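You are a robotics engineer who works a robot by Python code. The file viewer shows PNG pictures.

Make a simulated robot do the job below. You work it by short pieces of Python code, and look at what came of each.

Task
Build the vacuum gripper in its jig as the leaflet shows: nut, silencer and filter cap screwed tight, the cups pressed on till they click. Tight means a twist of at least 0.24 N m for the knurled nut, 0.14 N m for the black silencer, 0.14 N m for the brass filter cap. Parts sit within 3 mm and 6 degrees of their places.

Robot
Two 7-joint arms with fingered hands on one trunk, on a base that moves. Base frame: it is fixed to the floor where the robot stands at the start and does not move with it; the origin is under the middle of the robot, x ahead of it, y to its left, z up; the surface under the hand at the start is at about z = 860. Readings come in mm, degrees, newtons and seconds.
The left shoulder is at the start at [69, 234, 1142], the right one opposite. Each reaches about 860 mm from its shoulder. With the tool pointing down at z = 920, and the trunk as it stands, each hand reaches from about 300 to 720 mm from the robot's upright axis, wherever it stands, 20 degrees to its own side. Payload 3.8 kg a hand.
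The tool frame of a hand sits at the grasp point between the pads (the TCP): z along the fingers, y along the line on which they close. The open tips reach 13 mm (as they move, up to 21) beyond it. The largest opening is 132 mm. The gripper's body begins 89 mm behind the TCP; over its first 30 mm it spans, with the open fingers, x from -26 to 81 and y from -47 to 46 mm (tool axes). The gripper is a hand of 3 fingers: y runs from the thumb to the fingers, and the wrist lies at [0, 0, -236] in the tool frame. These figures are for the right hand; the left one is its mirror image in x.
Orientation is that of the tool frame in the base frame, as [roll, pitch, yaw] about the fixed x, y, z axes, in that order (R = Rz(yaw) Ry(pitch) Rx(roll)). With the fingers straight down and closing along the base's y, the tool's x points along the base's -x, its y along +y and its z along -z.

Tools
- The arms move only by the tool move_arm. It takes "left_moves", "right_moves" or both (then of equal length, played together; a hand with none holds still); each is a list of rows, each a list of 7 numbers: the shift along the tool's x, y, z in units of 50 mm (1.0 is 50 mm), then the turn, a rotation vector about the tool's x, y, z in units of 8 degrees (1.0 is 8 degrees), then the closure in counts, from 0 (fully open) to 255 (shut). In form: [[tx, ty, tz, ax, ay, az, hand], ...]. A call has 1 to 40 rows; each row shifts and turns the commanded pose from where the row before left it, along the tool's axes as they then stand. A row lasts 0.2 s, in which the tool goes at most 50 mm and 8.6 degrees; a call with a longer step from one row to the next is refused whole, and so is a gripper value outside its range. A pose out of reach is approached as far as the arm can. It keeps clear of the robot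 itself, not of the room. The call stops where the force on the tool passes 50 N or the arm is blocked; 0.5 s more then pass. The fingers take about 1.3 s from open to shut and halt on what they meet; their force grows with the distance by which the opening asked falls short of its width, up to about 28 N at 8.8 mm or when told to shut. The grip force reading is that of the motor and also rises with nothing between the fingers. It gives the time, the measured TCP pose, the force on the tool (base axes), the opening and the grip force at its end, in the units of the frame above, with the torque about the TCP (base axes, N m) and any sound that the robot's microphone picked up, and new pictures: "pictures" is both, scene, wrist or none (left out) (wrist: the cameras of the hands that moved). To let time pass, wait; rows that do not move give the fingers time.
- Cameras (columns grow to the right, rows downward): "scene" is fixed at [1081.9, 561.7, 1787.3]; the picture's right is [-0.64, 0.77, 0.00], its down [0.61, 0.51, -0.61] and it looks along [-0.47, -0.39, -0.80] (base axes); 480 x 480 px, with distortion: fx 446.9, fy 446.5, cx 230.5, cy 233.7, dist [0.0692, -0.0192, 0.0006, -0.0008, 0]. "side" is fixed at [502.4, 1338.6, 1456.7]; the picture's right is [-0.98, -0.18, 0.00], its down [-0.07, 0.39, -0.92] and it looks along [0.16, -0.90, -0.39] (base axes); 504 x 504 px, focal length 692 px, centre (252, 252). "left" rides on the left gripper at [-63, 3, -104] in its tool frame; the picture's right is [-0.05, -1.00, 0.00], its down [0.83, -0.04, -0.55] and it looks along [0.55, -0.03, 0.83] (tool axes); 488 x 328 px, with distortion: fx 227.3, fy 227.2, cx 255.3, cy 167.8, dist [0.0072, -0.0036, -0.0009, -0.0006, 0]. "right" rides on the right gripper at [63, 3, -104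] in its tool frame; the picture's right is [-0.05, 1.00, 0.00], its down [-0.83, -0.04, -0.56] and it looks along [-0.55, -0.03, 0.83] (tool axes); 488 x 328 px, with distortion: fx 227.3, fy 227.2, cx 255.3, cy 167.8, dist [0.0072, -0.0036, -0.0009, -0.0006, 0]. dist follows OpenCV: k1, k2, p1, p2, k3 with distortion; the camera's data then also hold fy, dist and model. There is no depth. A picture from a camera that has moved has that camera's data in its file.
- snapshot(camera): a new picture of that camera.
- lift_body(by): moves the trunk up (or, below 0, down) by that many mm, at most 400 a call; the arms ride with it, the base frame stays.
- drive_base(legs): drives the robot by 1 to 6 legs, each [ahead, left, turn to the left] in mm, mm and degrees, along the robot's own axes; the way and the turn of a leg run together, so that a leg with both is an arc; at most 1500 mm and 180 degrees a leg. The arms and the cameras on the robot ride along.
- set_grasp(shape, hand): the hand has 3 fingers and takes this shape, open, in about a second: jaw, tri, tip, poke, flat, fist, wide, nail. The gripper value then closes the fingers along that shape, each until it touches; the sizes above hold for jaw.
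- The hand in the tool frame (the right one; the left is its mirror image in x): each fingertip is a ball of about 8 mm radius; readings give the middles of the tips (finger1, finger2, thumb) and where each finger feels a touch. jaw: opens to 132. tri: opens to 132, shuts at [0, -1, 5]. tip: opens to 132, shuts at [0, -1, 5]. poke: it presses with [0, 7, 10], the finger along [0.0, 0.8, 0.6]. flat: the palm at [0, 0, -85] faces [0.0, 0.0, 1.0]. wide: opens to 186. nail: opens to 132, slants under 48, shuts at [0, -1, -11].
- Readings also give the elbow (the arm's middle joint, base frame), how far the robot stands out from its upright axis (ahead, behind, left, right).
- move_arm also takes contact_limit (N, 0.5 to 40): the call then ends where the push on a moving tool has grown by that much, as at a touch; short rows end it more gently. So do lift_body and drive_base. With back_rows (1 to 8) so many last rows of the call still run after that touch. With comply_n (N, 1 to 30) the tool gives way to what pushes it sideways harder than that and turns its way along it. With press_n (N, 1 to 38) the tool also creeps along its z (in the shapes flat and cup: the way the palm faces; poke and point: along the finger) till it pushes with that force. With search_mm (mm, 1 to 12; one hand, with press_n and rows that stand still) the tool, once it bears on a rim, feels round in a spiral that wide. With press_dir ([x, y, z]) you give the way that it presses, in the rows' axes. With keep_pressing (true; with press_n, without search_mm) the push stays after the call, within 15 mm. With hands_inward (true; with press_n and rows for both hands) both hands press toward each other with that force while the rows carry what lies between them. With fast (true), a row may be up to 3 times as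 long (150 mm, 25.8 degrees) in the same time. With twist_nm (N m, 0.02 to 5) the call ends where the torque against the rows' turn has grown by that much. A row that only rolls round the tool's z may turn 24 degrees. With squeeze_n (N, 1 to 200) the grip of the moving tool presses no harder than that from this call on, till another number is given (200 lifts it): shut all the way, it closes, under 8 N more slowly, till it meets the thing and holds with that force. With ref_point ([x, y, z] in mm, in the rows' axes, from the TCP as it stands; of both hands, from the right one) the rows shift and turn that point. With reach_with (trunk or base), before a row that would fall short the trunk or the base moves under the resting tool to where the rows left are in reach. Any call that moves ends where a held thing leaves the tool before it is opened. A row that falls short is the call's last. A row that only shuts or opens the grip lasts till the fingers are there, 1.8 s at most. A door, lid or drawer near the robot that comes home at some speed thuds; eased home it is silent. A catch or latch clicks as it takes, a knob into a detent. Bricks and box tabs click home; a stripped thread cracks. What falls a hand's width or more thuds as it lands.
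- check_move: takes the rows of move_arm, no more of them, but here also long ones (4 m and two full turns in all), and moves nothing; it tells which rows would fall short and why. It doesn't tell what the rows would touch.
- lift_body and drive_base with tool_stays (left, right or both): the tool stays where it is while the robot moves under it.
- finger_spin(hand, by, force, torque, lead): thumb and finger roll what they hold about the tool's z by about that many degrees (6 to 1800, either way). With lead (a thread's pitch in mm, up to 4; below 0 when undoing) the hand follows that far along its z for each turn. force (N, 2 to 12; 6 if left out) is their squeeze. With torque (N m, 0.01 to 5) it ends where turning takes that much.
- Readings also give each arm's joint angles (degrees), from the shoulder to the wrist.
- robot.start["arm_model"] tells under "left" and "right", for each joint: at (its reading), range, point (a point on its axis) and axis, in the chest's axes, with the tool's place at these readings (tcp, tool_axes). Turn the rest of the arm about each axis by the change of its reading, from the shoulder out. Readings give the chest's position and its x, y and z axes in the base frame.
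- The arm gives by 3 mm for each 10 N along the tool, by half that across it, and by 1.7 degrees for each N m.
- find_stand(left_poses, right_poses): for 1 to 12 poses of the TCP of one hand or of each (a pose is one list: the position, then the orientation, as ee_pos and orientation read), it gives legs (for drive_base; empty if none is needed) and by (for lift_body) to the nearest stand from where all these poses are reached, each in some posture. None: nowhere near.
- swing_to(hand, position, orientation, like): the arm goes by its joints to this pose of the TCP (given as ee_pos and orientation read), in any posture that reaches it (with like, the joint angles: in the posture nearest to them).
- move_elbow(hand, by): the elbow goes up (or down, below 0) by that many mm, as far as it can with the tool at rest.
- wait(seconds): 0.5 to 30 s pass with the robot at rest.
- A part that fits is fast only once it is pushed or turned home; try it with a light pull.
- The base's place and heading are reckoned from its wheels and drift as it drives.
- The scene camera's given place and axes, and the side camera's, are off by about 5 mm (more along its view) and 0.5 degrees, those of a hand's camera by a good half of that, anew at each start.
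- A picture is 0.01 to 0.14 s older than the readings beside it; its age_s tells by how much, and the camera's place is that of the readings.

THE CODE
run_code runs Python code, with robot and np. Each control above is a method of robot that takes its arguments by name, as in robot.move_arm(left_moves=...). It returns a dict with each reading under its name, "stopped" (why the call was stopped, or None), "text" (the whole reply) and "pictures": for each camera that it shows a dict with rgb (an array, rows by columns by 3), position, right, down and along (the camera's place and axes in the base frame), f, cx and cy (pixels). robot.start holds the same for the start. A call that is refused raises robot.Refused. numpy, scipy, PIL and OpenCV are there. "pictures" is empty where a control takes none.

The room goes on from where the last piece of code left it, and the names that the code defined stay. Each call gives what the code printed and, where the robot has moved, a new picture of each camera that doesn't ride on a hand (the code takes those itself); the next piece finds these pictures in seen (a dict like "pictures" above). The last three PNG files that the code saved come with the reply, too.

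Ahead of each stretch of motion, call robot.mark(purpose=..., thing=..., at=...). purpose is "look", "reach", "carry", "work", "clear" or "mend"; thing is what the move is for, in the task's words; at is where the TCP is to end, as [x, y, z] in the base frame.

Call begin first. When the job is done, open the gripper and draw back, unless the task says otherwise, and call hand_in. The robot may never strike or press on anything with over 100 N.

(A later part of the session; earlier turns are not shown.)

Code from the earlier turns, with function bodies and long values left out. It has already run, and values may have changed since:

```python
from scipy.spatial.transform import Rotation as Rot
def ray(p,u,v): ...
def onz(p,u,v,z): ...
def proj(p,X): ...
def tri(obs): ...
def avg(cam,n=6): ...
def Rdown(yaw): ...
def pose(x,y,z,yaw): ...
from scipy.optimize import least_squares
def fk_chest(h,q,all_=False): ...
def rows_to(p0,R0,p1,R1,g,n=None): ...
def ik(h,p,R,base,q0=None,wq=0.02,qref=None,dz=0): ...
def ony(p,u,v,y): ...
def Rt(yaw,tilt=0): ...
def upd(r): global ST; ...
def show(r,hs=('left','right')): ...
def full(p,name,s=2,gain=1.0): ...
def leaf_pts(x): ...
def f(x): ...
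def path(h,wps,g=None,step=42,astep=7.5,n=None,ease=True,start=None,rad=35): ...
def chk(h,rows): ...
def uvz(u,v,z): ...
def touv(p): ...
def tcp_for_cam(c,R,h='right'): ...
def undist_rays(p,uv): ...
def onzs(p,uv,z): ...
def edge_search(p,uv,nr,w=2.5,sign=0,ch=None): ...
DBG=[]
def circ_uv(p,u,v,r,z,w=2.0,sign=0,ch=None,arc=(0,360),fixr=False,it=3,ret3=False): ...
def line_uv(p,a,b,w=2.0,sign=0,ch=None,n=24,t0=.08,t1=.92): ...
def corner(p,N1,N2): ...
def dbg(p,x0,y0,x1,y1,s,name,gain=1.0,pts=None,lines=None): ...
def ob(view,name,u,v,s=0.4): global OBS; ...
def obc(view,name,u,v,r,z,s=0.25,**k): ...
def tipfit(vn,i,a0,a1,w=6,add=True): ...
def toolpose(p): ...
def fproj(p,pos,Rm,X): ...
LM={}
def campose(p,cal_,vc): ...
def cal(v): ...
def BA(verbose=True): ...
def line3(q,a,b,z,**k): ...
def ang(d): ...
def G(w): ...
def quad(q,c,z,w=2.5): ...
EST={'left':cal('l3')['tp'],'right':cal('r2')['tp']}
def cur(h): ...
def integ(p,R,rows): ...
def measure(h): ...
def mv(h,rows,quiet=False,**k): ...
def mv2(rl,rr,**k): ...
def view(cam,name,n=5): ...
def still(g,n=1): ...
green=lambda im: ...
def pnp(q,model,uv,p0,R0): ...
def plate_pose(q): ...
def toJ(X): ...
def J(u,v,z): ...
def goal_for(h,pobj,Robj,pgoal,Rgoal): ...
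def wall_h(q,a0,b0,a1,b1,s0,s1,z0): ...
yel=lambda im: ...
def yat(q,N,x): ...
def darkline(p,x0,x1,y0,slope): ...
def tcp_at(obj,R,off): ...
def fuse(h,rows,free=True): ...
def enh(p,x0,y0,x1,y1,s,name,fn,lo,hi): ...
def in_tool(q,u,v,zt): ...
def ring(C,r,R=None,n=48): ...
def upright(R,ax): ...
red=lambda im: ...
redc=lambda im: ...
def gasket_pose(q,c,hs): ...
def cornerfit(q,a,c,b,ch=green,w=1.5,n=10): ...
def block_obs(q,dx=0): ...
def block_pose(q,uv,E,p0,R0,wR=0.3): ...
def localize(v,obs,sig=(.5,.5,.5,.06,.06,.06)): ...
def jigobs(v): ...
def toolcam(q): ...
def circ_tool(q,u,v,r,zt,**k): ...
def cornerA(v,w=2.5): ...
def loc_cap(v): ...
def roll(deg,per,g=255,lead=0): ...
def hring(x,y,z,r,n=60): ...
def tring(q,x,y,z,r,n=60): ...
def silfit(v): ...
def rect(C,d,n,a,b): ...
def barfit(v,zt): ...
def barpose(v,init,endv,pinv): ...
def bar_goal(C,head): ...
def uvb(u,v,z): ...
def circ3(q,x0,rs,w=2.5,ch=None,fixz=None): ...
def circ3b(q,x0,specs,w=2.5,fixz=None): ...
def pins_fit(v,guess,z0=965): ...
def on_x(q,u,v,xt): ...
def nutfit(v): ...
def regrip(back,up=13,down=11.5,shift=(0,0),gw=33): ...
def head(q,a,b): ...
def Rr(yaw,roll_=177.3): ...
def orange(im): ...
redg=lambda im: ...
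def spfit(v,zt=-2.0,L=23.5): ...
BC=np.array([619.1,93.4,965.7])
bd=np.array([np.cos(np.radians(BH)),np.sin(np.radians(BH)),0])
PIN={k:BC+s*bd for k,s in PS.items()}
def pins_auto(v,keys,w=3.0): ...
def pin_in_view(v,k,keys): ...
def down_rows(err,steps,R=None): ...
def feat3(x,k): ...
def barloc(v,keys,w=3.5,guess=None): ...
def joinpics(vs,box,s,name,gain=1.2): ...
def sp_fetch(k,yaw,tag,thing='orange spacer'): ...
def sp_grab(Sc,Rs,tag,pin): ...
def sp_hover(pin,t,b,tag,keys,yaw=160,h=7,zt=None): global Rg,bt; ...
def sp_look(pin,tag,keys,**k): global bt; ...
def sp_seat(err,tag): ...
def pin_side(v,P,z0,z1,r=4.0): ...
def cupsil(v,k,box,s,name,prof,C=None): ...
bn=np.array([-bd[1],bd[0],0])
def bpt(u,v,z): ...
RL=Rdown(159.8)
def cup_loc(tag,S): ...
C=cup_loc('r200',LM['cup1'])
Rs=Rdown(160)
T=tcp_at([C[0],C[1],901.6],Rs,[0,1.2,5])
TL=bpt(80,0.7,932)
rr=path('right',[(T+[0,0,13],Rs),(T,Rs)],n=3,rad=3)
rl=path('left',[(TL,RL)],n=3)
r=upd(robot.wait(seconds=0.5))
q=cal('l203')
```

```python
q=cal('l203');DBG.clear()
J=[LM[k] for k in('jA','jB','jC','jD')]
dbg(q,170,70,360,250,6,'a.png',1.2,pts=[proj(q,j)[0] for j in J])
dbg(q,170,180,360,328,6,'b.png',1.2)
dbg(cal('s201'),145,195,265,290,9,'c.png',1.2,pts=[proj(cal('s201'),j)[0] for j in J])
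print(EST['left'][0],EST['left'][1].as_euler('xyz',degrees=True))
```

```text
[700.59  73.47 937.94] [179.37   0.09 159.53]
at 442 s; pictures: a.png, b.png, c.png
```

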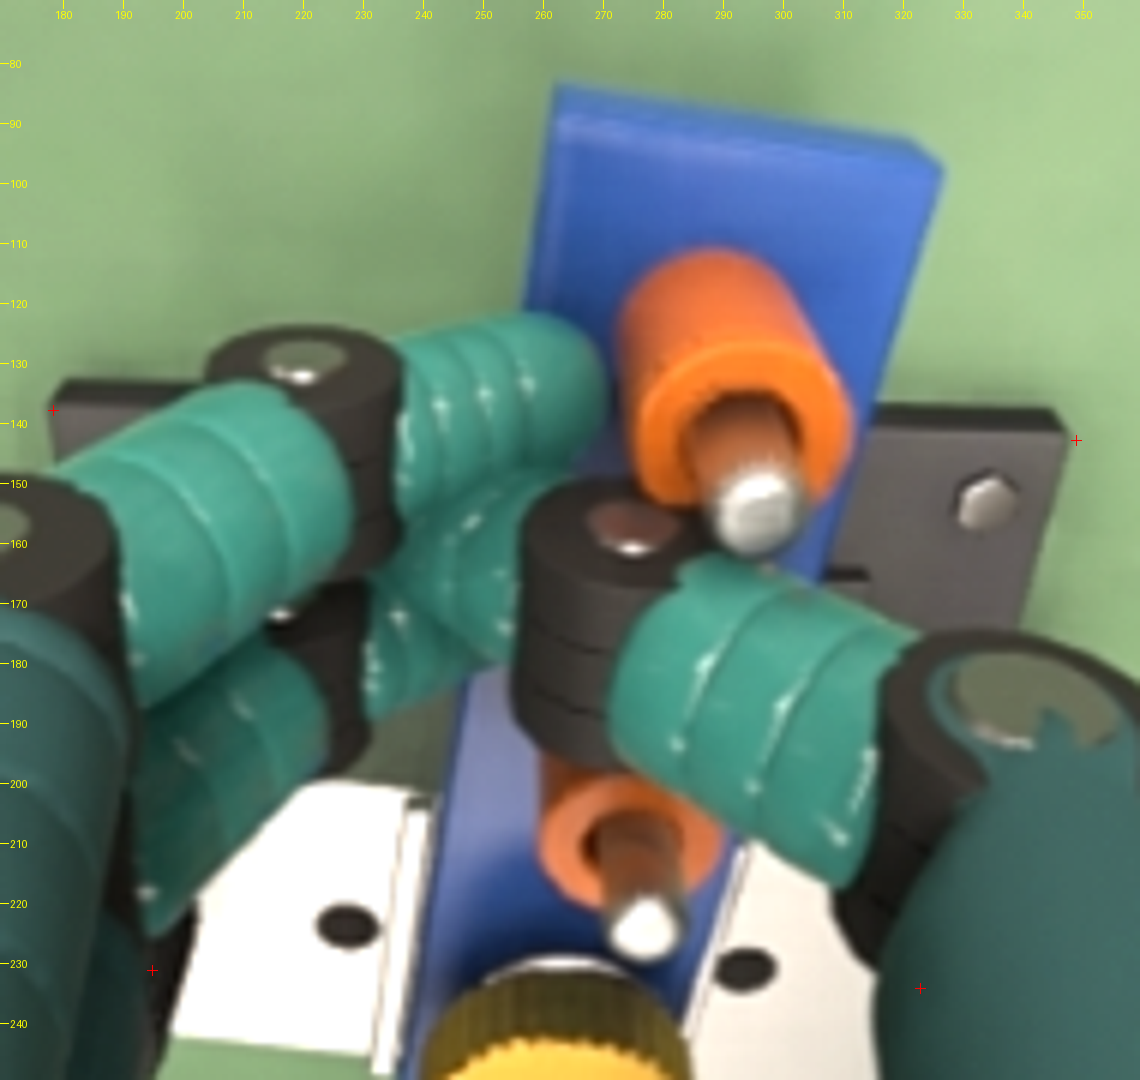

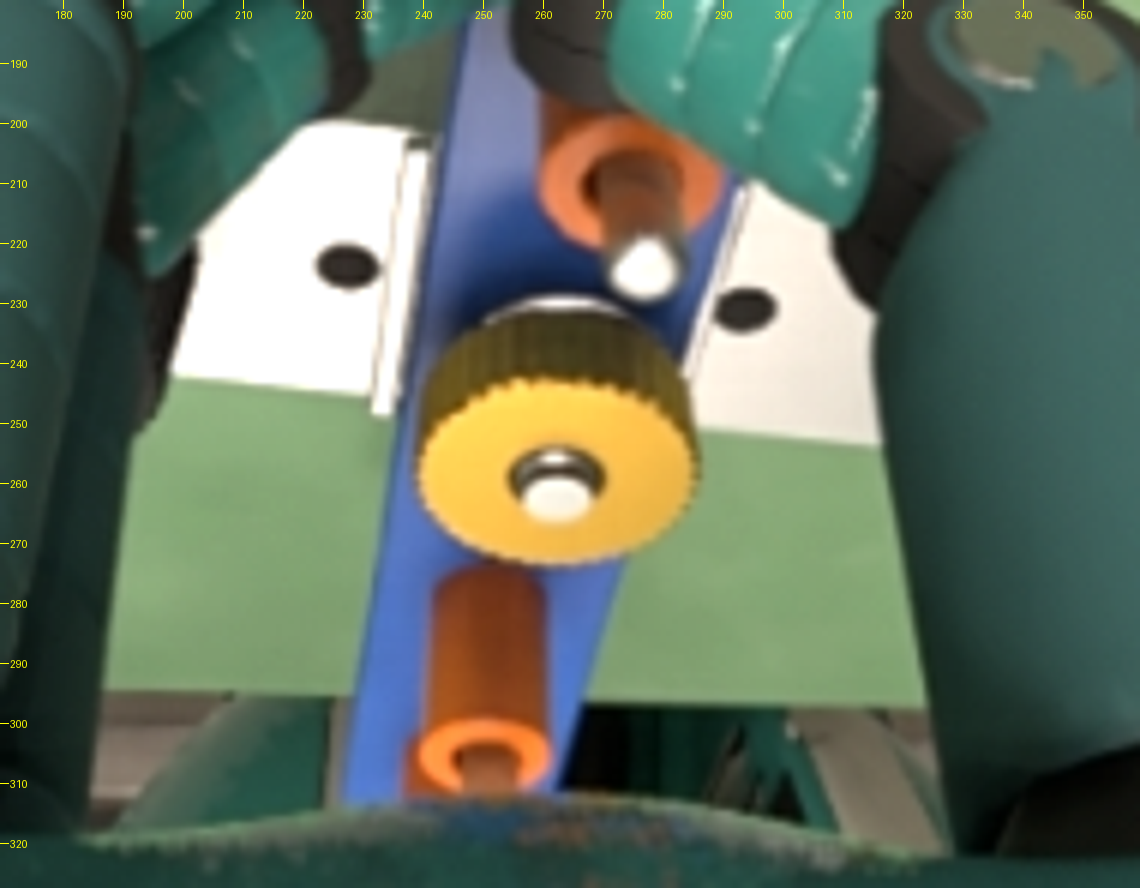

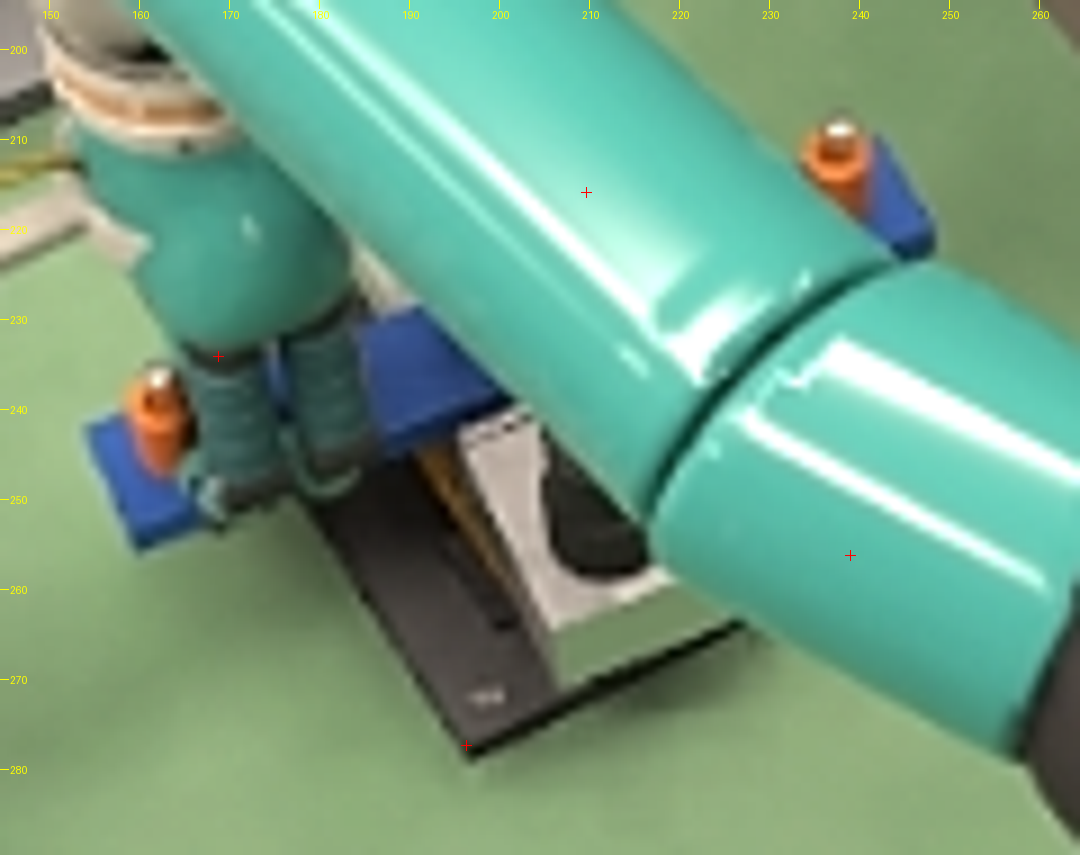

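```python
qb=cal('l201')
MP={'p4':onz(qb,256.3,148.5,964.2),'p3':onz(qb,252,216.5,964.2),'stud':onz(qb,249.7,253.2,951.7),'hL':onz(qb,216.5,219,918.2),'hR':onz(qb,281.5,221.7,918.2),'cL':onz(qb,225.3,84,931),'cR':onz(qb,290.8,87.8,931)}
for k,v in MP.items(): print(k,v.round(1),np.round([(v-BC)@bd,(v-BC)@bn],1))
MP.update(P1=PIN['p1'],P2=PIN['p2'],P3=PIN['p3'],P4=PIN['p4'],nL=bpt(-115,18,931),nR=bpt(-115,-18,931))
obs=[('l203','p4',296,154.7),('l203','p3',276.8,224.3),('l203','stud',262.2,262.5),('l203','hL',227.4,223.7),('l203','hR',293.7,231),('l203','cL',261.5,89),('l203','cR',326.8,97.5),
('s201','P4',162,236.3),('s201','P1',237.8,209),('s201','cR',154,241.5),('s201','nR',242,209.3),('s201','nL',248.2,220.3),
('d201','P1',344.8,234),('d201','P2',325.2,231),('d201','P3',279.2,223.3),('d201','stud',301.3,235)]
O0=np.array([BC[0],BC[1],872.]);B3=np.c_[bd,bn,[0,0,1]]
def tf(x,X): return O0+B3@x[:3]+Rot.from_rotvec(B3@np.radians(x[3:6])).apply(X-O0)
def fitpose(obs):
    Q={v:cal(v) for v in set(o[0] for o in obs)}
    def f(x): return np.concatenate([(proj(Q[v],tf(x,MP[k])+(B3@x[6:9] if v[0] in 'lr' else 0))[0]-[u,w]) for v,k,u,w in obs]+[x[6:9]/2])
    s=least_squares(f,np.zeros(9),loss='soft_l1',f_scale=.7);print('shift u,v,z',s.x[:3].round(1),'rot about u,v,z',s.x[3:6].round(1),'cam',s.x[6:].round(1));print(s.fun.round(1));return s.x
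x=fitpose(obs)
for u in(-28,28):
    for v in(-40,40):
        X=tf(x,bpt(u,v,871))-O0*[1,1,0];print(u,v,'->',(B3.T@X).round(1))
for k in 'P1','P2','P4': print(k,proj(cal('s200'),MP[k]),proj(cal('d200'),MP[k]))
```

```text
p4 [708.7  60.2 964.2] [95.5 -0.2]
p3 [668.3  75.2 964.2] [52.4 -0.1]
stud [621.7  91.9 951.7] [ 2.9 -0.6]
hL [630.5 119.2 918.2] [ 1.8 28.1]
hR [610.9  67.4 918.2] [  1.3 -27.3]
cL [733.3  69.6 931. ] [115.4  17.1]
cR [721.1  36.9 931. ] [115.2 -17.8]
shift u,v,z [0.2 1.2 0.8] rot about u,v,z [-0.2  2.4 -5.3] cam [-0.7 -0.2  0.2]
[-0.9  0.2  0.1 -0.1  0.7 -0.4 -0.1  0.6 -0.8  0.7  0.9 -1.1 -0.1  0.2  0.2  0.1 -0.2 -0.4 -0.4  1.   0.1  0.3  0.2 -0.3  0.8  1.5  0.1  0.4  0.3 -1.1 -0.4
 -1.9 -0.3 -0.1  0.1]
-28 -40 -> [-31.4 -36.  873.1]
-28 40 -> [-24.   43.6 872.7]
28 -40 -> [ 24.3 -41.2 870.8]
28 40 -> [ 31.7  38.4 870.4]
P1 [[237.05 206.3 ]] [[349.86 236.47]]
P2 [[221.34 213.04]] [[328.68 232.17]]
P4 [[164.81 237.27]] [[261.28 218.5 ]]
at 442 s; pictures: none, as the robot has not moved
```

```python
view('side','d202',12);DBG.clear()
joinpics(['d200','d202'],(280,245,345,300),9,'a.png',1.5)
joinpics(['s200','s201'],(175,230,225,285),10,'b.png',1.5)
```

```text
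at 446 s; pictures: a.png, b.png
```

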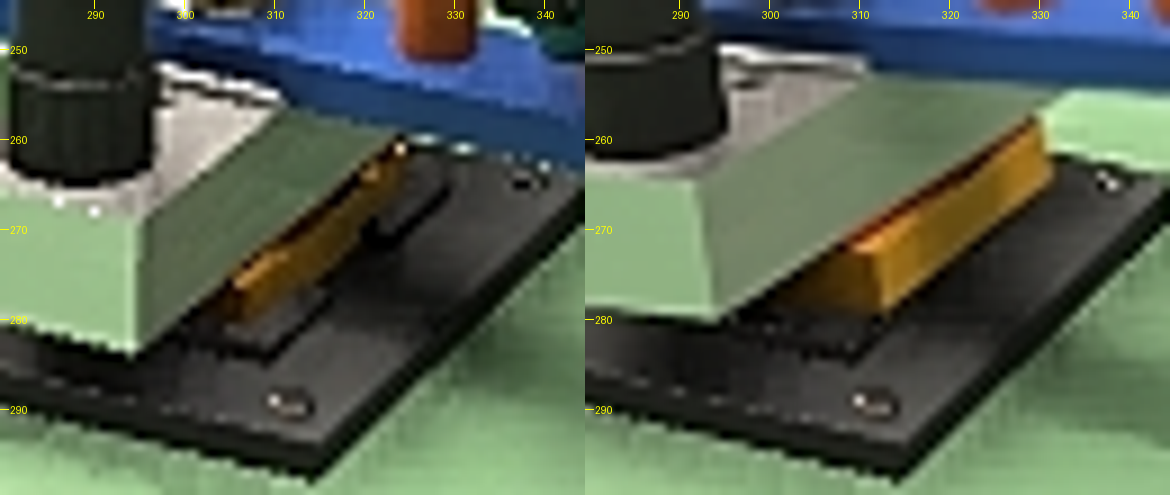

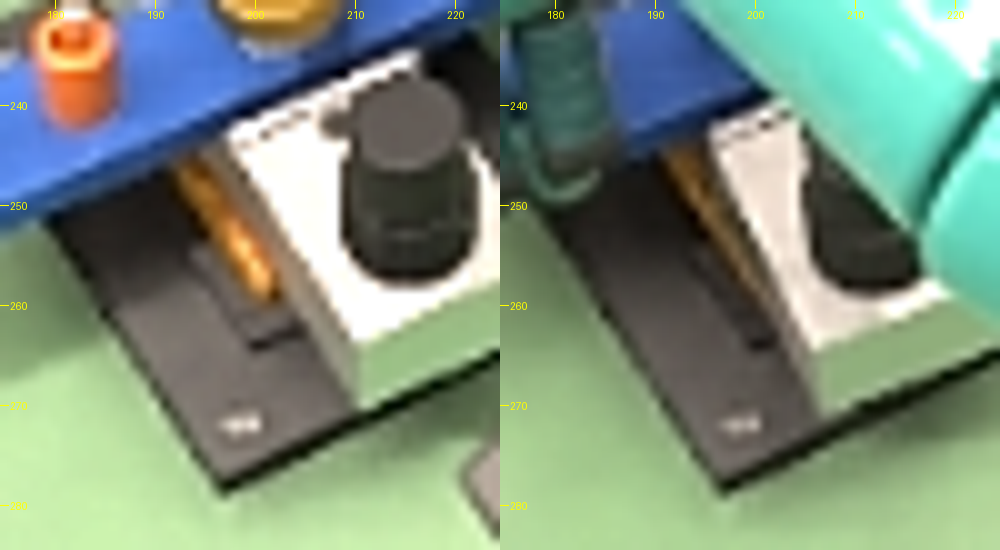

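```python
view('left','l204',1);view('scene','s202',1);view('side','d203',1);DBG.clear()
q=cal('l204');dbg(q,100,40,420,328,3,'b.png',1.1)
dbg(cal('d203'),230,195,380,310,7,'c.png',1.1)
dbg(cal('s202'),145,195,265,290,9,'a.png',1.2)
```

```text
at 449 s; pictures: b.png, c.png, a.png
```

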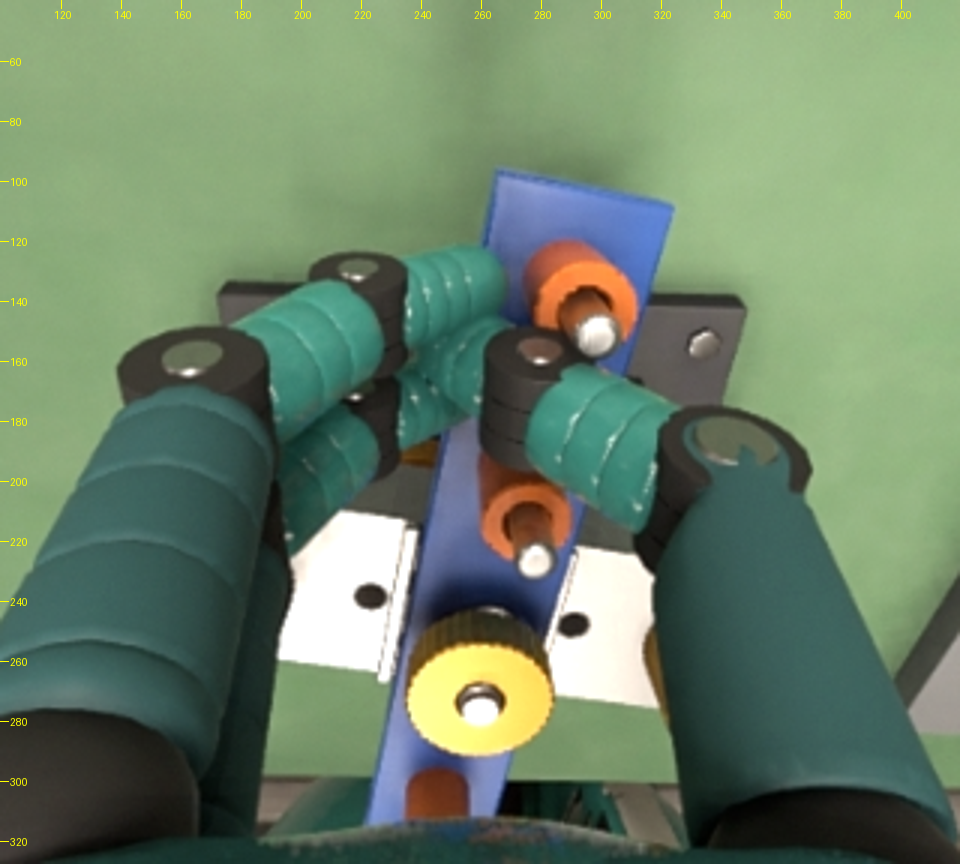

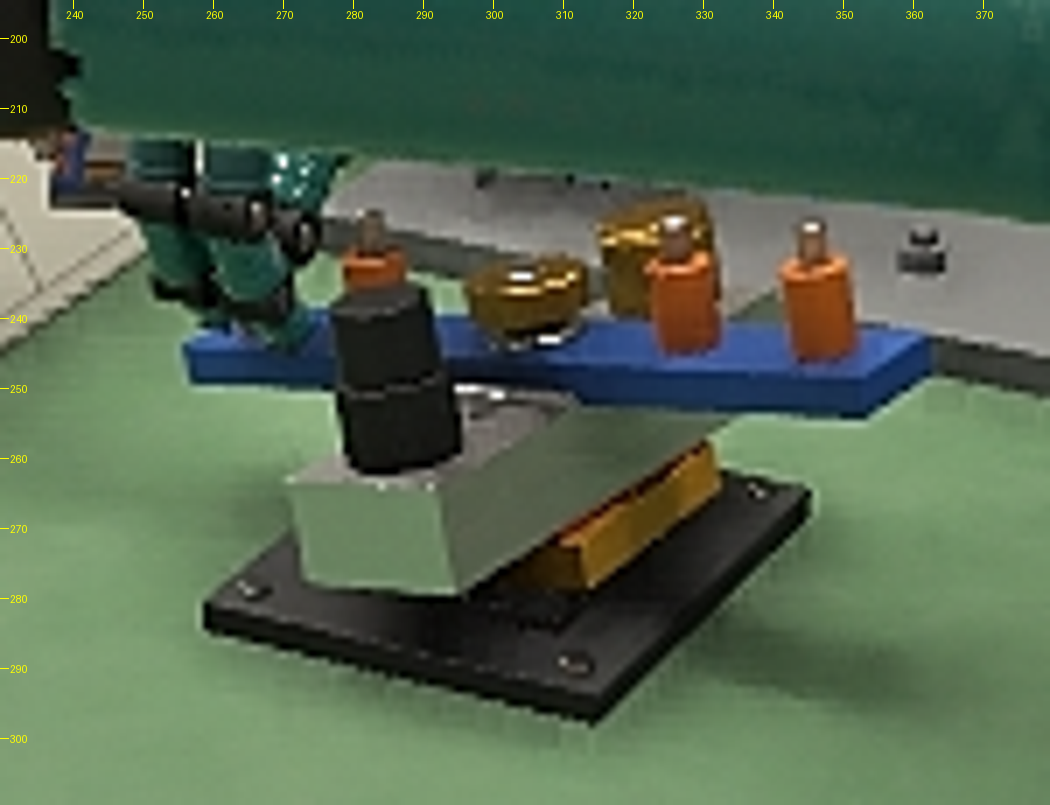

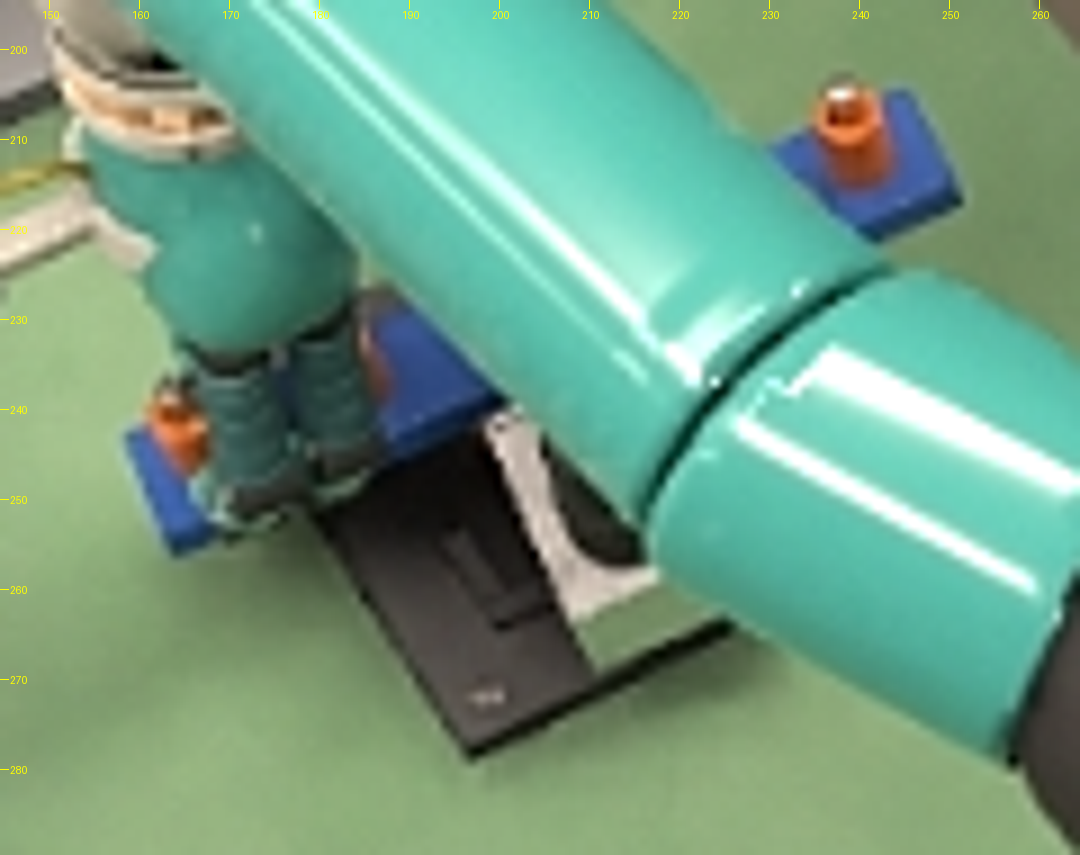

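```python
r=upd(robot.wait(seconds=0.5));print(r['text'][:620])
EST['left']=measure('left');print(EST['left'][0],EST['left'][1].as_euler('xyz',degrees=True))
view('left','l205',3);view('scene','s203',3);view('side','d204',3);DBG.clear()
q=cal('l205');dbg(q,200,85,340,300,5,'b.png',1.1)
dbg(cal('d204'),230,195,380,310,7,'c.png',1.3)
dbg(cal('s203'),145,195,265,290,9,'a.png',1.2)
```

```text
clock: 451.9
left_ee_pos: [695.3, 69.1, 933.2]
left_orientation: [179.9, -0.2, 159.9]
left_ft_force: [0.4, 5.8, 4.6]
left_mean force: [0.21, 6.62, 4.5]
left_moment: [-0.04, -0.01, 0.02]
left_gripper_width: 0.0
left_grip_force: 15.7
left_shape: jaw
left_fingertips: [[-11.7, -2.2, 5.0], [11.8, -3.6, 2.4], [0.1, 11.4, -1.7]]
left_touch: [-, -, [-4.8, -12.7, -5.7]]
left_joint angles: [99.0, 51.0, -64.4, 99.9, -89.1, 95.9, -12.8]
left_elbow: [704.9, 366.5, 1141.7]
right_ee_pos: [660.1, -176.2, 907.1]
right_orientation: [180.0, 0.0, 159.9]
right_ft_force: [-0.1, -0.6, -0.1]
right_mean force: [-0.05, 0.33, -0.3]
right_m
[694.67  69.7  933.43] [179.94  -0.24 159.9 ]
at 453 s; pictures: scene, side, b.png, c.png, a.png
```

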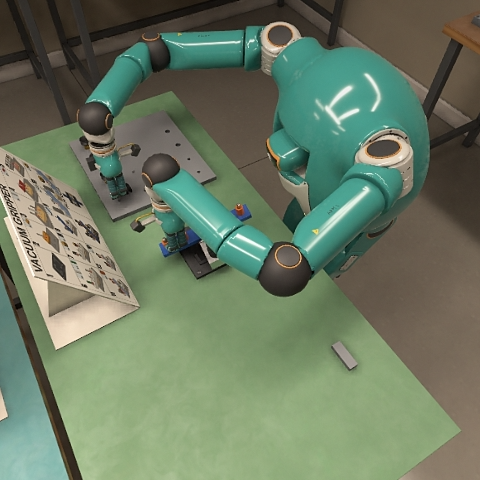

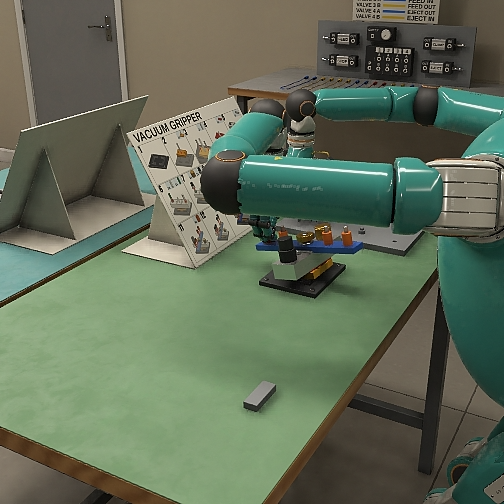

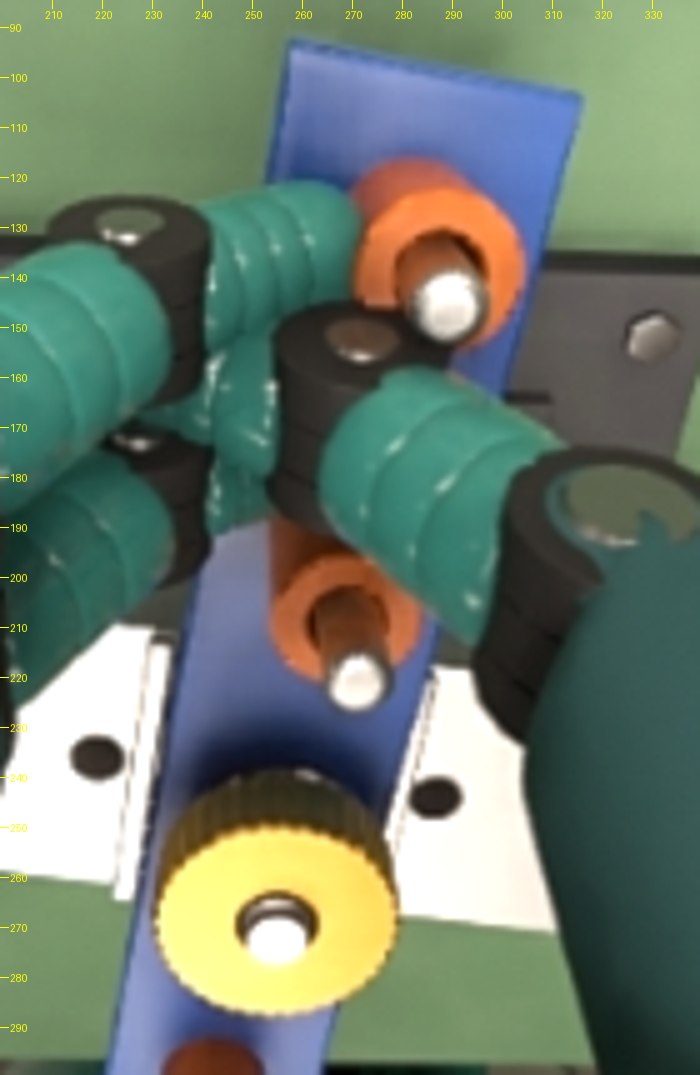

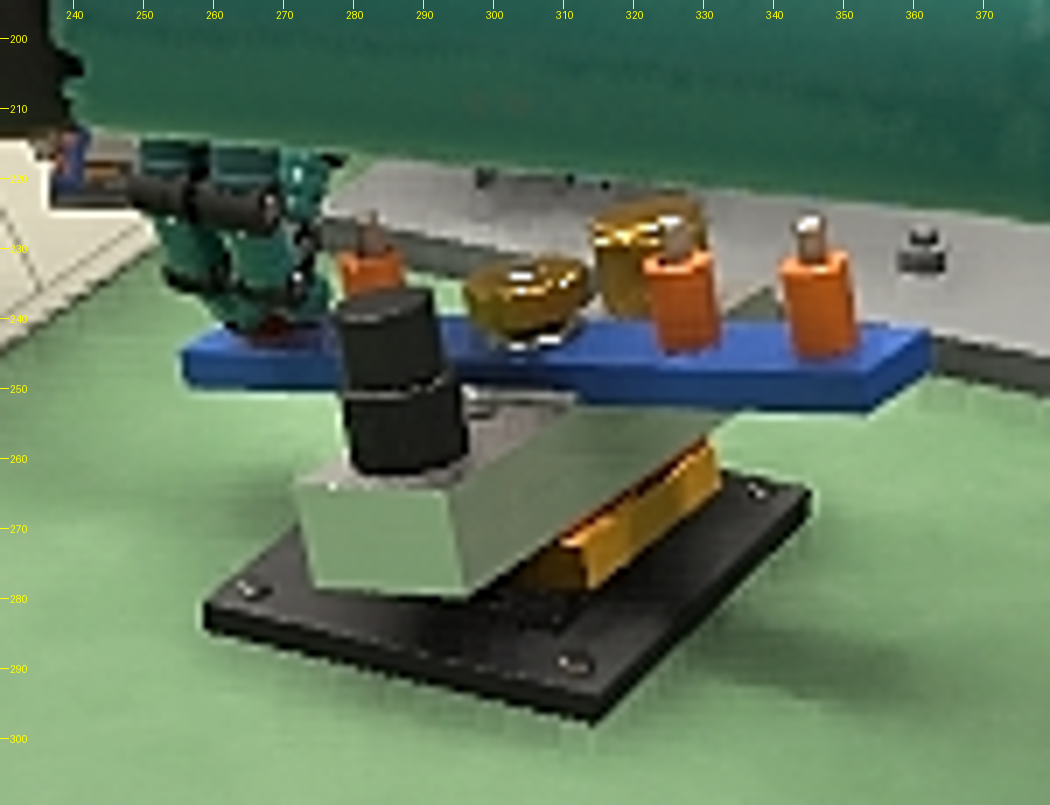

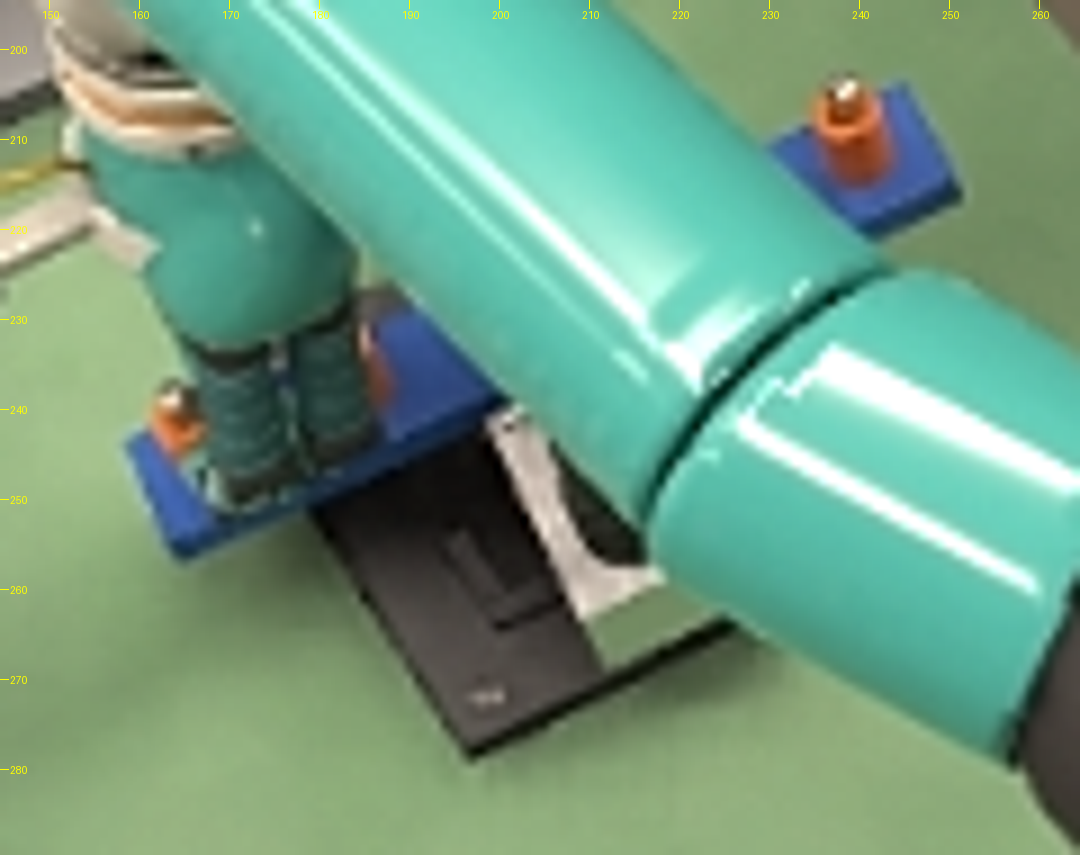

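```python
robot.mark(purpose='mend',thing='blue bar: take the left fingers off it',at=[694,66,950])
p0,R0=cur('left')
up=lambda d,g:[*(R0.inv().apply(d)/50),0,0,0,g]
rows=[up([0,0,2],G(20)),up([0,0,3],G(40)),up([-1,-2,4],G(60)),up([-1,-2,4],G(64)),up([0,0,3],G(64))]
r=mv('left',rows)
view('left','l206',3);view('scene','s204',3);view('side','d205',3);DBG.clear()
q=cal('l206');dbg(q,150,70,370,310,4,'b.png',1.1)
dbg(cal('d205'),230,195,380,310,7,'c.png',1.3)
dbg(cal('s204'),145,195,265,290,9,'a.png',1.2)
```

```text
stopped: None | clock 455.1
left pos [692.8, 62.1, 946.6] ori [-179.9, -0.2, 159.8] F [-0.2, 0.5, 0.2] M [0.05, -0.01, -0.05] w 64.1 g 0.0
   tips [[-12.7, 38.4, 6.5], [11.5, 39.6, 3.9], [0.7, -42.5, 3.6]] q [100.6, 50.3, -63.8, 99.0, -87.9, 97.1, -12.5]
   extra {"left joints allow a turn about the tool's z of": [160.0, -180.0]}
   est [692.15  63.02 946.96] [-179.9    -0.28  159.82] innov [-0.52 -2.68 -2.47] [-0.13  0.09 -0.08] 1.0
at 457 s; pictures: scene, side, b.png, c.png, a.png
```

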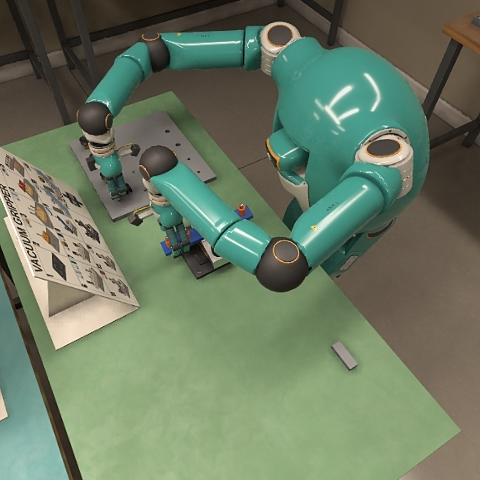

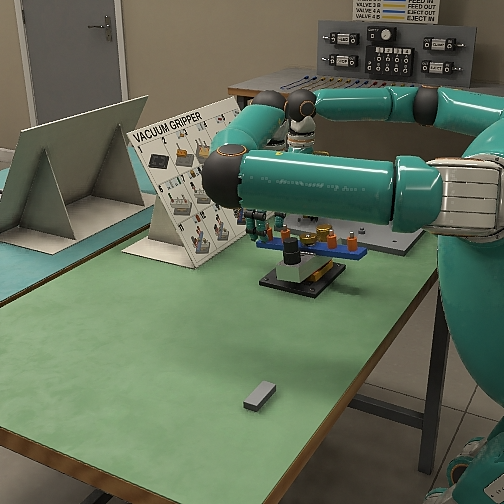

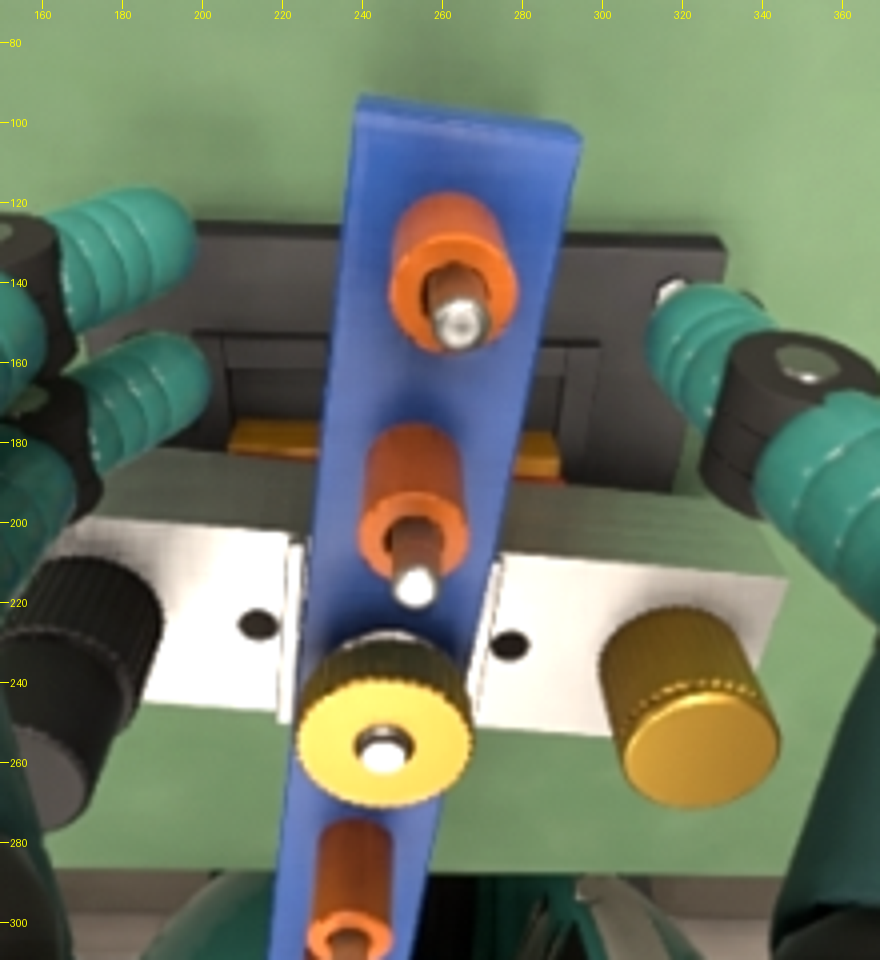

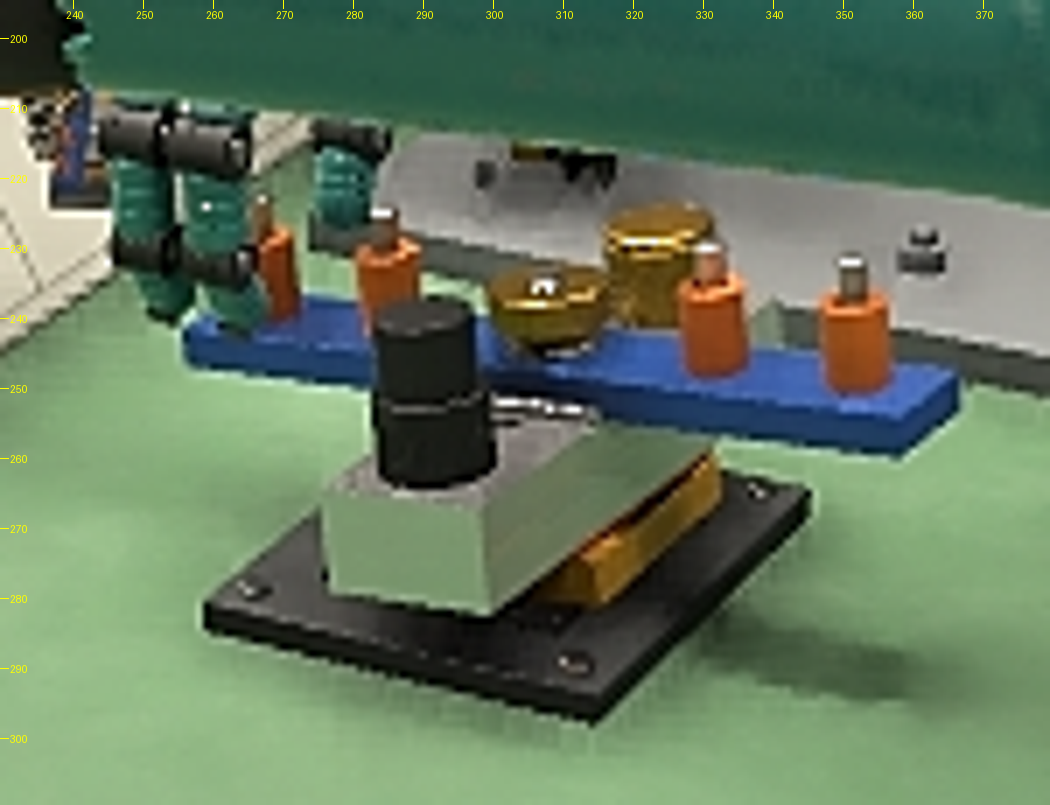

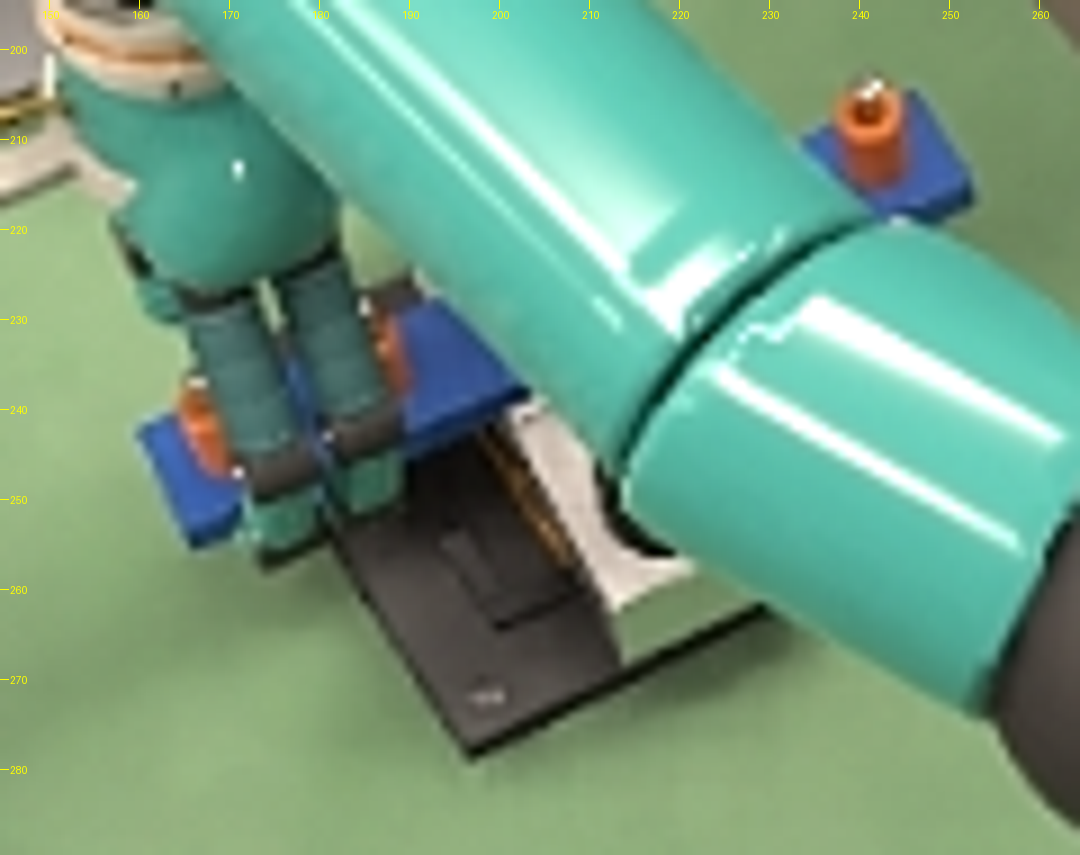

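```python
view('left','l207',8);DBG.clear();q=cal('l207')
dbg(q,190,140,310,260,8,'a.png',1.5)
dbg(cal('l201'),190,140,310,260,8,'b.png',1.5)
obs=[('l206','p4',264.6,150.2),('l206','p3',253,216),('l206','stud',245,258),('l206','hL',213.6,225.3),('l206','hR',276.5,230.8),('l206','cL',238,96.8),('l206','cR',294.5,103.5),
('s204','P4',166,237),('s204','P1',241,204.5),('s204','cR',159.6,242.3),('s204','nR',246,204.7),('s204','nL',252.7,215),
('d205','P1',351,232),('d205','P2',330.5,229.8),('d205','P3',284,224.8),('d205','stud',307,235.5)]
x=fitpose(obs)
for u in(-28,28):
    for v in(-40,40):
        X=tf(x,bpt(u,v,871))-O0*[1,1,0];print(u,v,'->',(B3.T@X).round(1))
```

```text
shift u,v,z [-17.8   0.8   1.8] rot about u,v,z [-0.3  7.  -4.6] cam [-0.8 -0.3  1.3]
[-0.5  0.2  0.4  0.   0.4 -0.4  0.  -0.2 -0.7  0.5  0.2 -0.8 -0.1  0.3  0.9 -0.4 -0.1 -0.2 -0.1  0.3  0.1 -0.1 -0.  -0.1  0.1  0.1  0.   0.1  0.3  0.1 -0.7
 -1.5 -0.4 -0.1  0.6]
-28 -40 -> [-48.8 -36.8 876.7]
-28 40 -> [-42.4  42.9 875.9]
28 -40 -> [  6.6 -41.4 869.8]
28 40 -> [ 13.   38.4 869. ]
at 460 s; pictures: a.png, b.png
```

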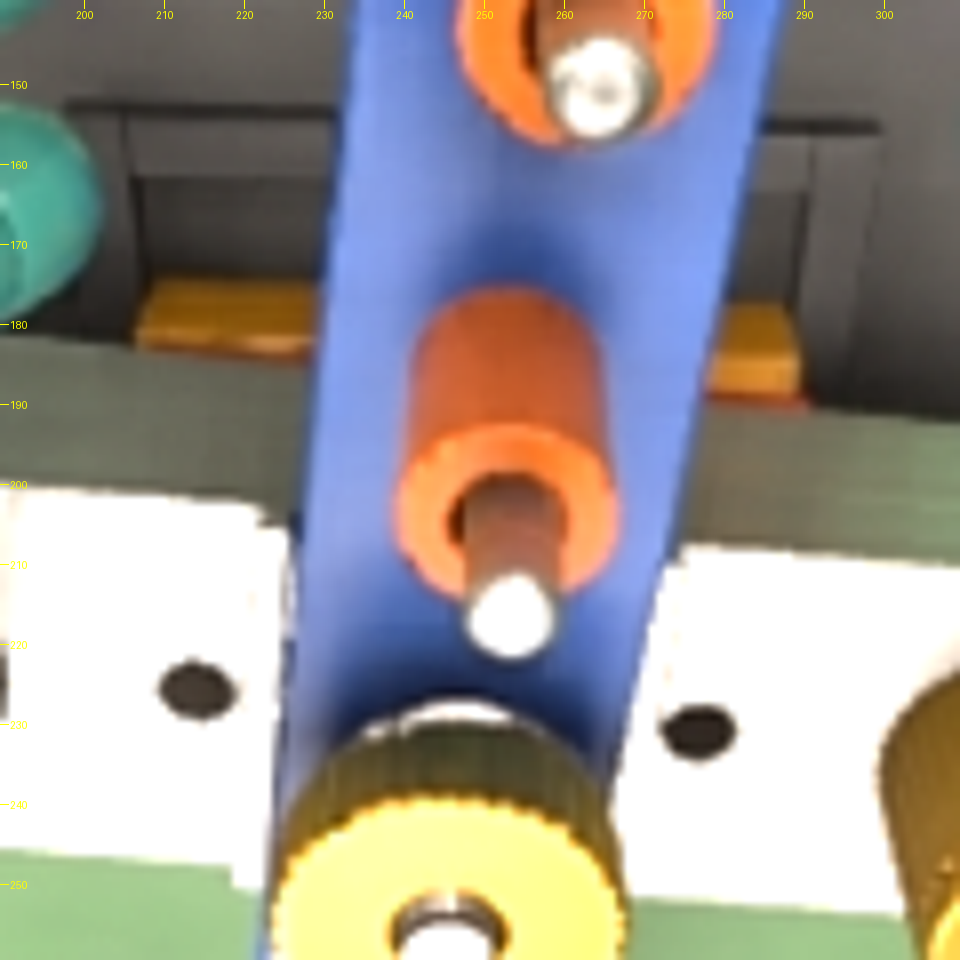

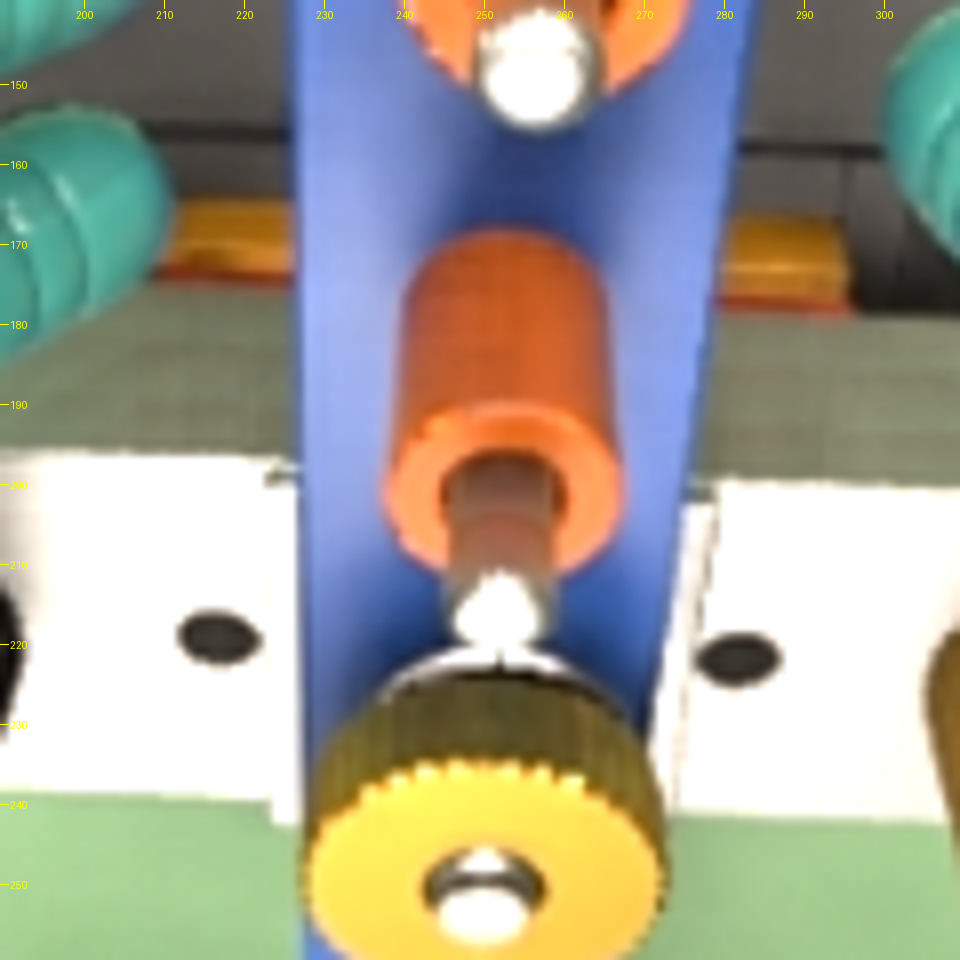

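```python
p0,R0=cur('left');RP=Rdown(161.6)
T=bpt(-62,3,908)
robot.mark(purpose='mend',thing='stack: slide the plate back into the jig pocket',at=list(bpt(-39,1,908)))
rl=path('left',[(bpt(72,-2,992),R0),(bpt(-60,3,992),RP),(T,RP)],g=G(90),rad=25,step=36)
for w in rl[:1]: w[6]=G(70)
if chk('left',rl):
    mv('left',rl,contact_limit=None) if False else mv('left',rl)
    view('left','l208',4);view('side','d206',4);view('scene','s205',3);DBG.clear()
    dbg(cal('l208'),0,0,488,328,2,'a.png',1.1)
    dbg(cal('d206'),240,195,390,310,7,'b.png',1.3)
```

```text
9 rows: every row is in reach
left fingertips at the last pose, as now bent (base frame): [[587.0, 151.0, 902.0], [564.0, 159.0, 903.0], [550.0, 77.0, 904.0]]
stopped: None | clock 462.3
left pos [562.0, 119.2, 908.9] ori [179.8, 0.3, 161.4] F [0.3, -0.1, -1.4] M [0.01, -0.02, 0.0] w 88.5 g 0.0
   tips [[-12.1, 52.7, 6.3], [11.1, 53.1, 5.4], [-0.3, -53.9, 4.1]] q [95.8, 52.8, -65.8, 129.5, -90.1, 93.4, 15.6]
   extra {"left joints allow a turn about the tool's z of": [180.0, -150.0]}
   est [561.88 118.92 908.45] [179.89   0.25 161.49] innov [-0.07  1.44  0.5 ] [ 0.03 -0.3  -0.12] 0.9
at 464 s; pictures: scene, side, a.png, b.png
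```

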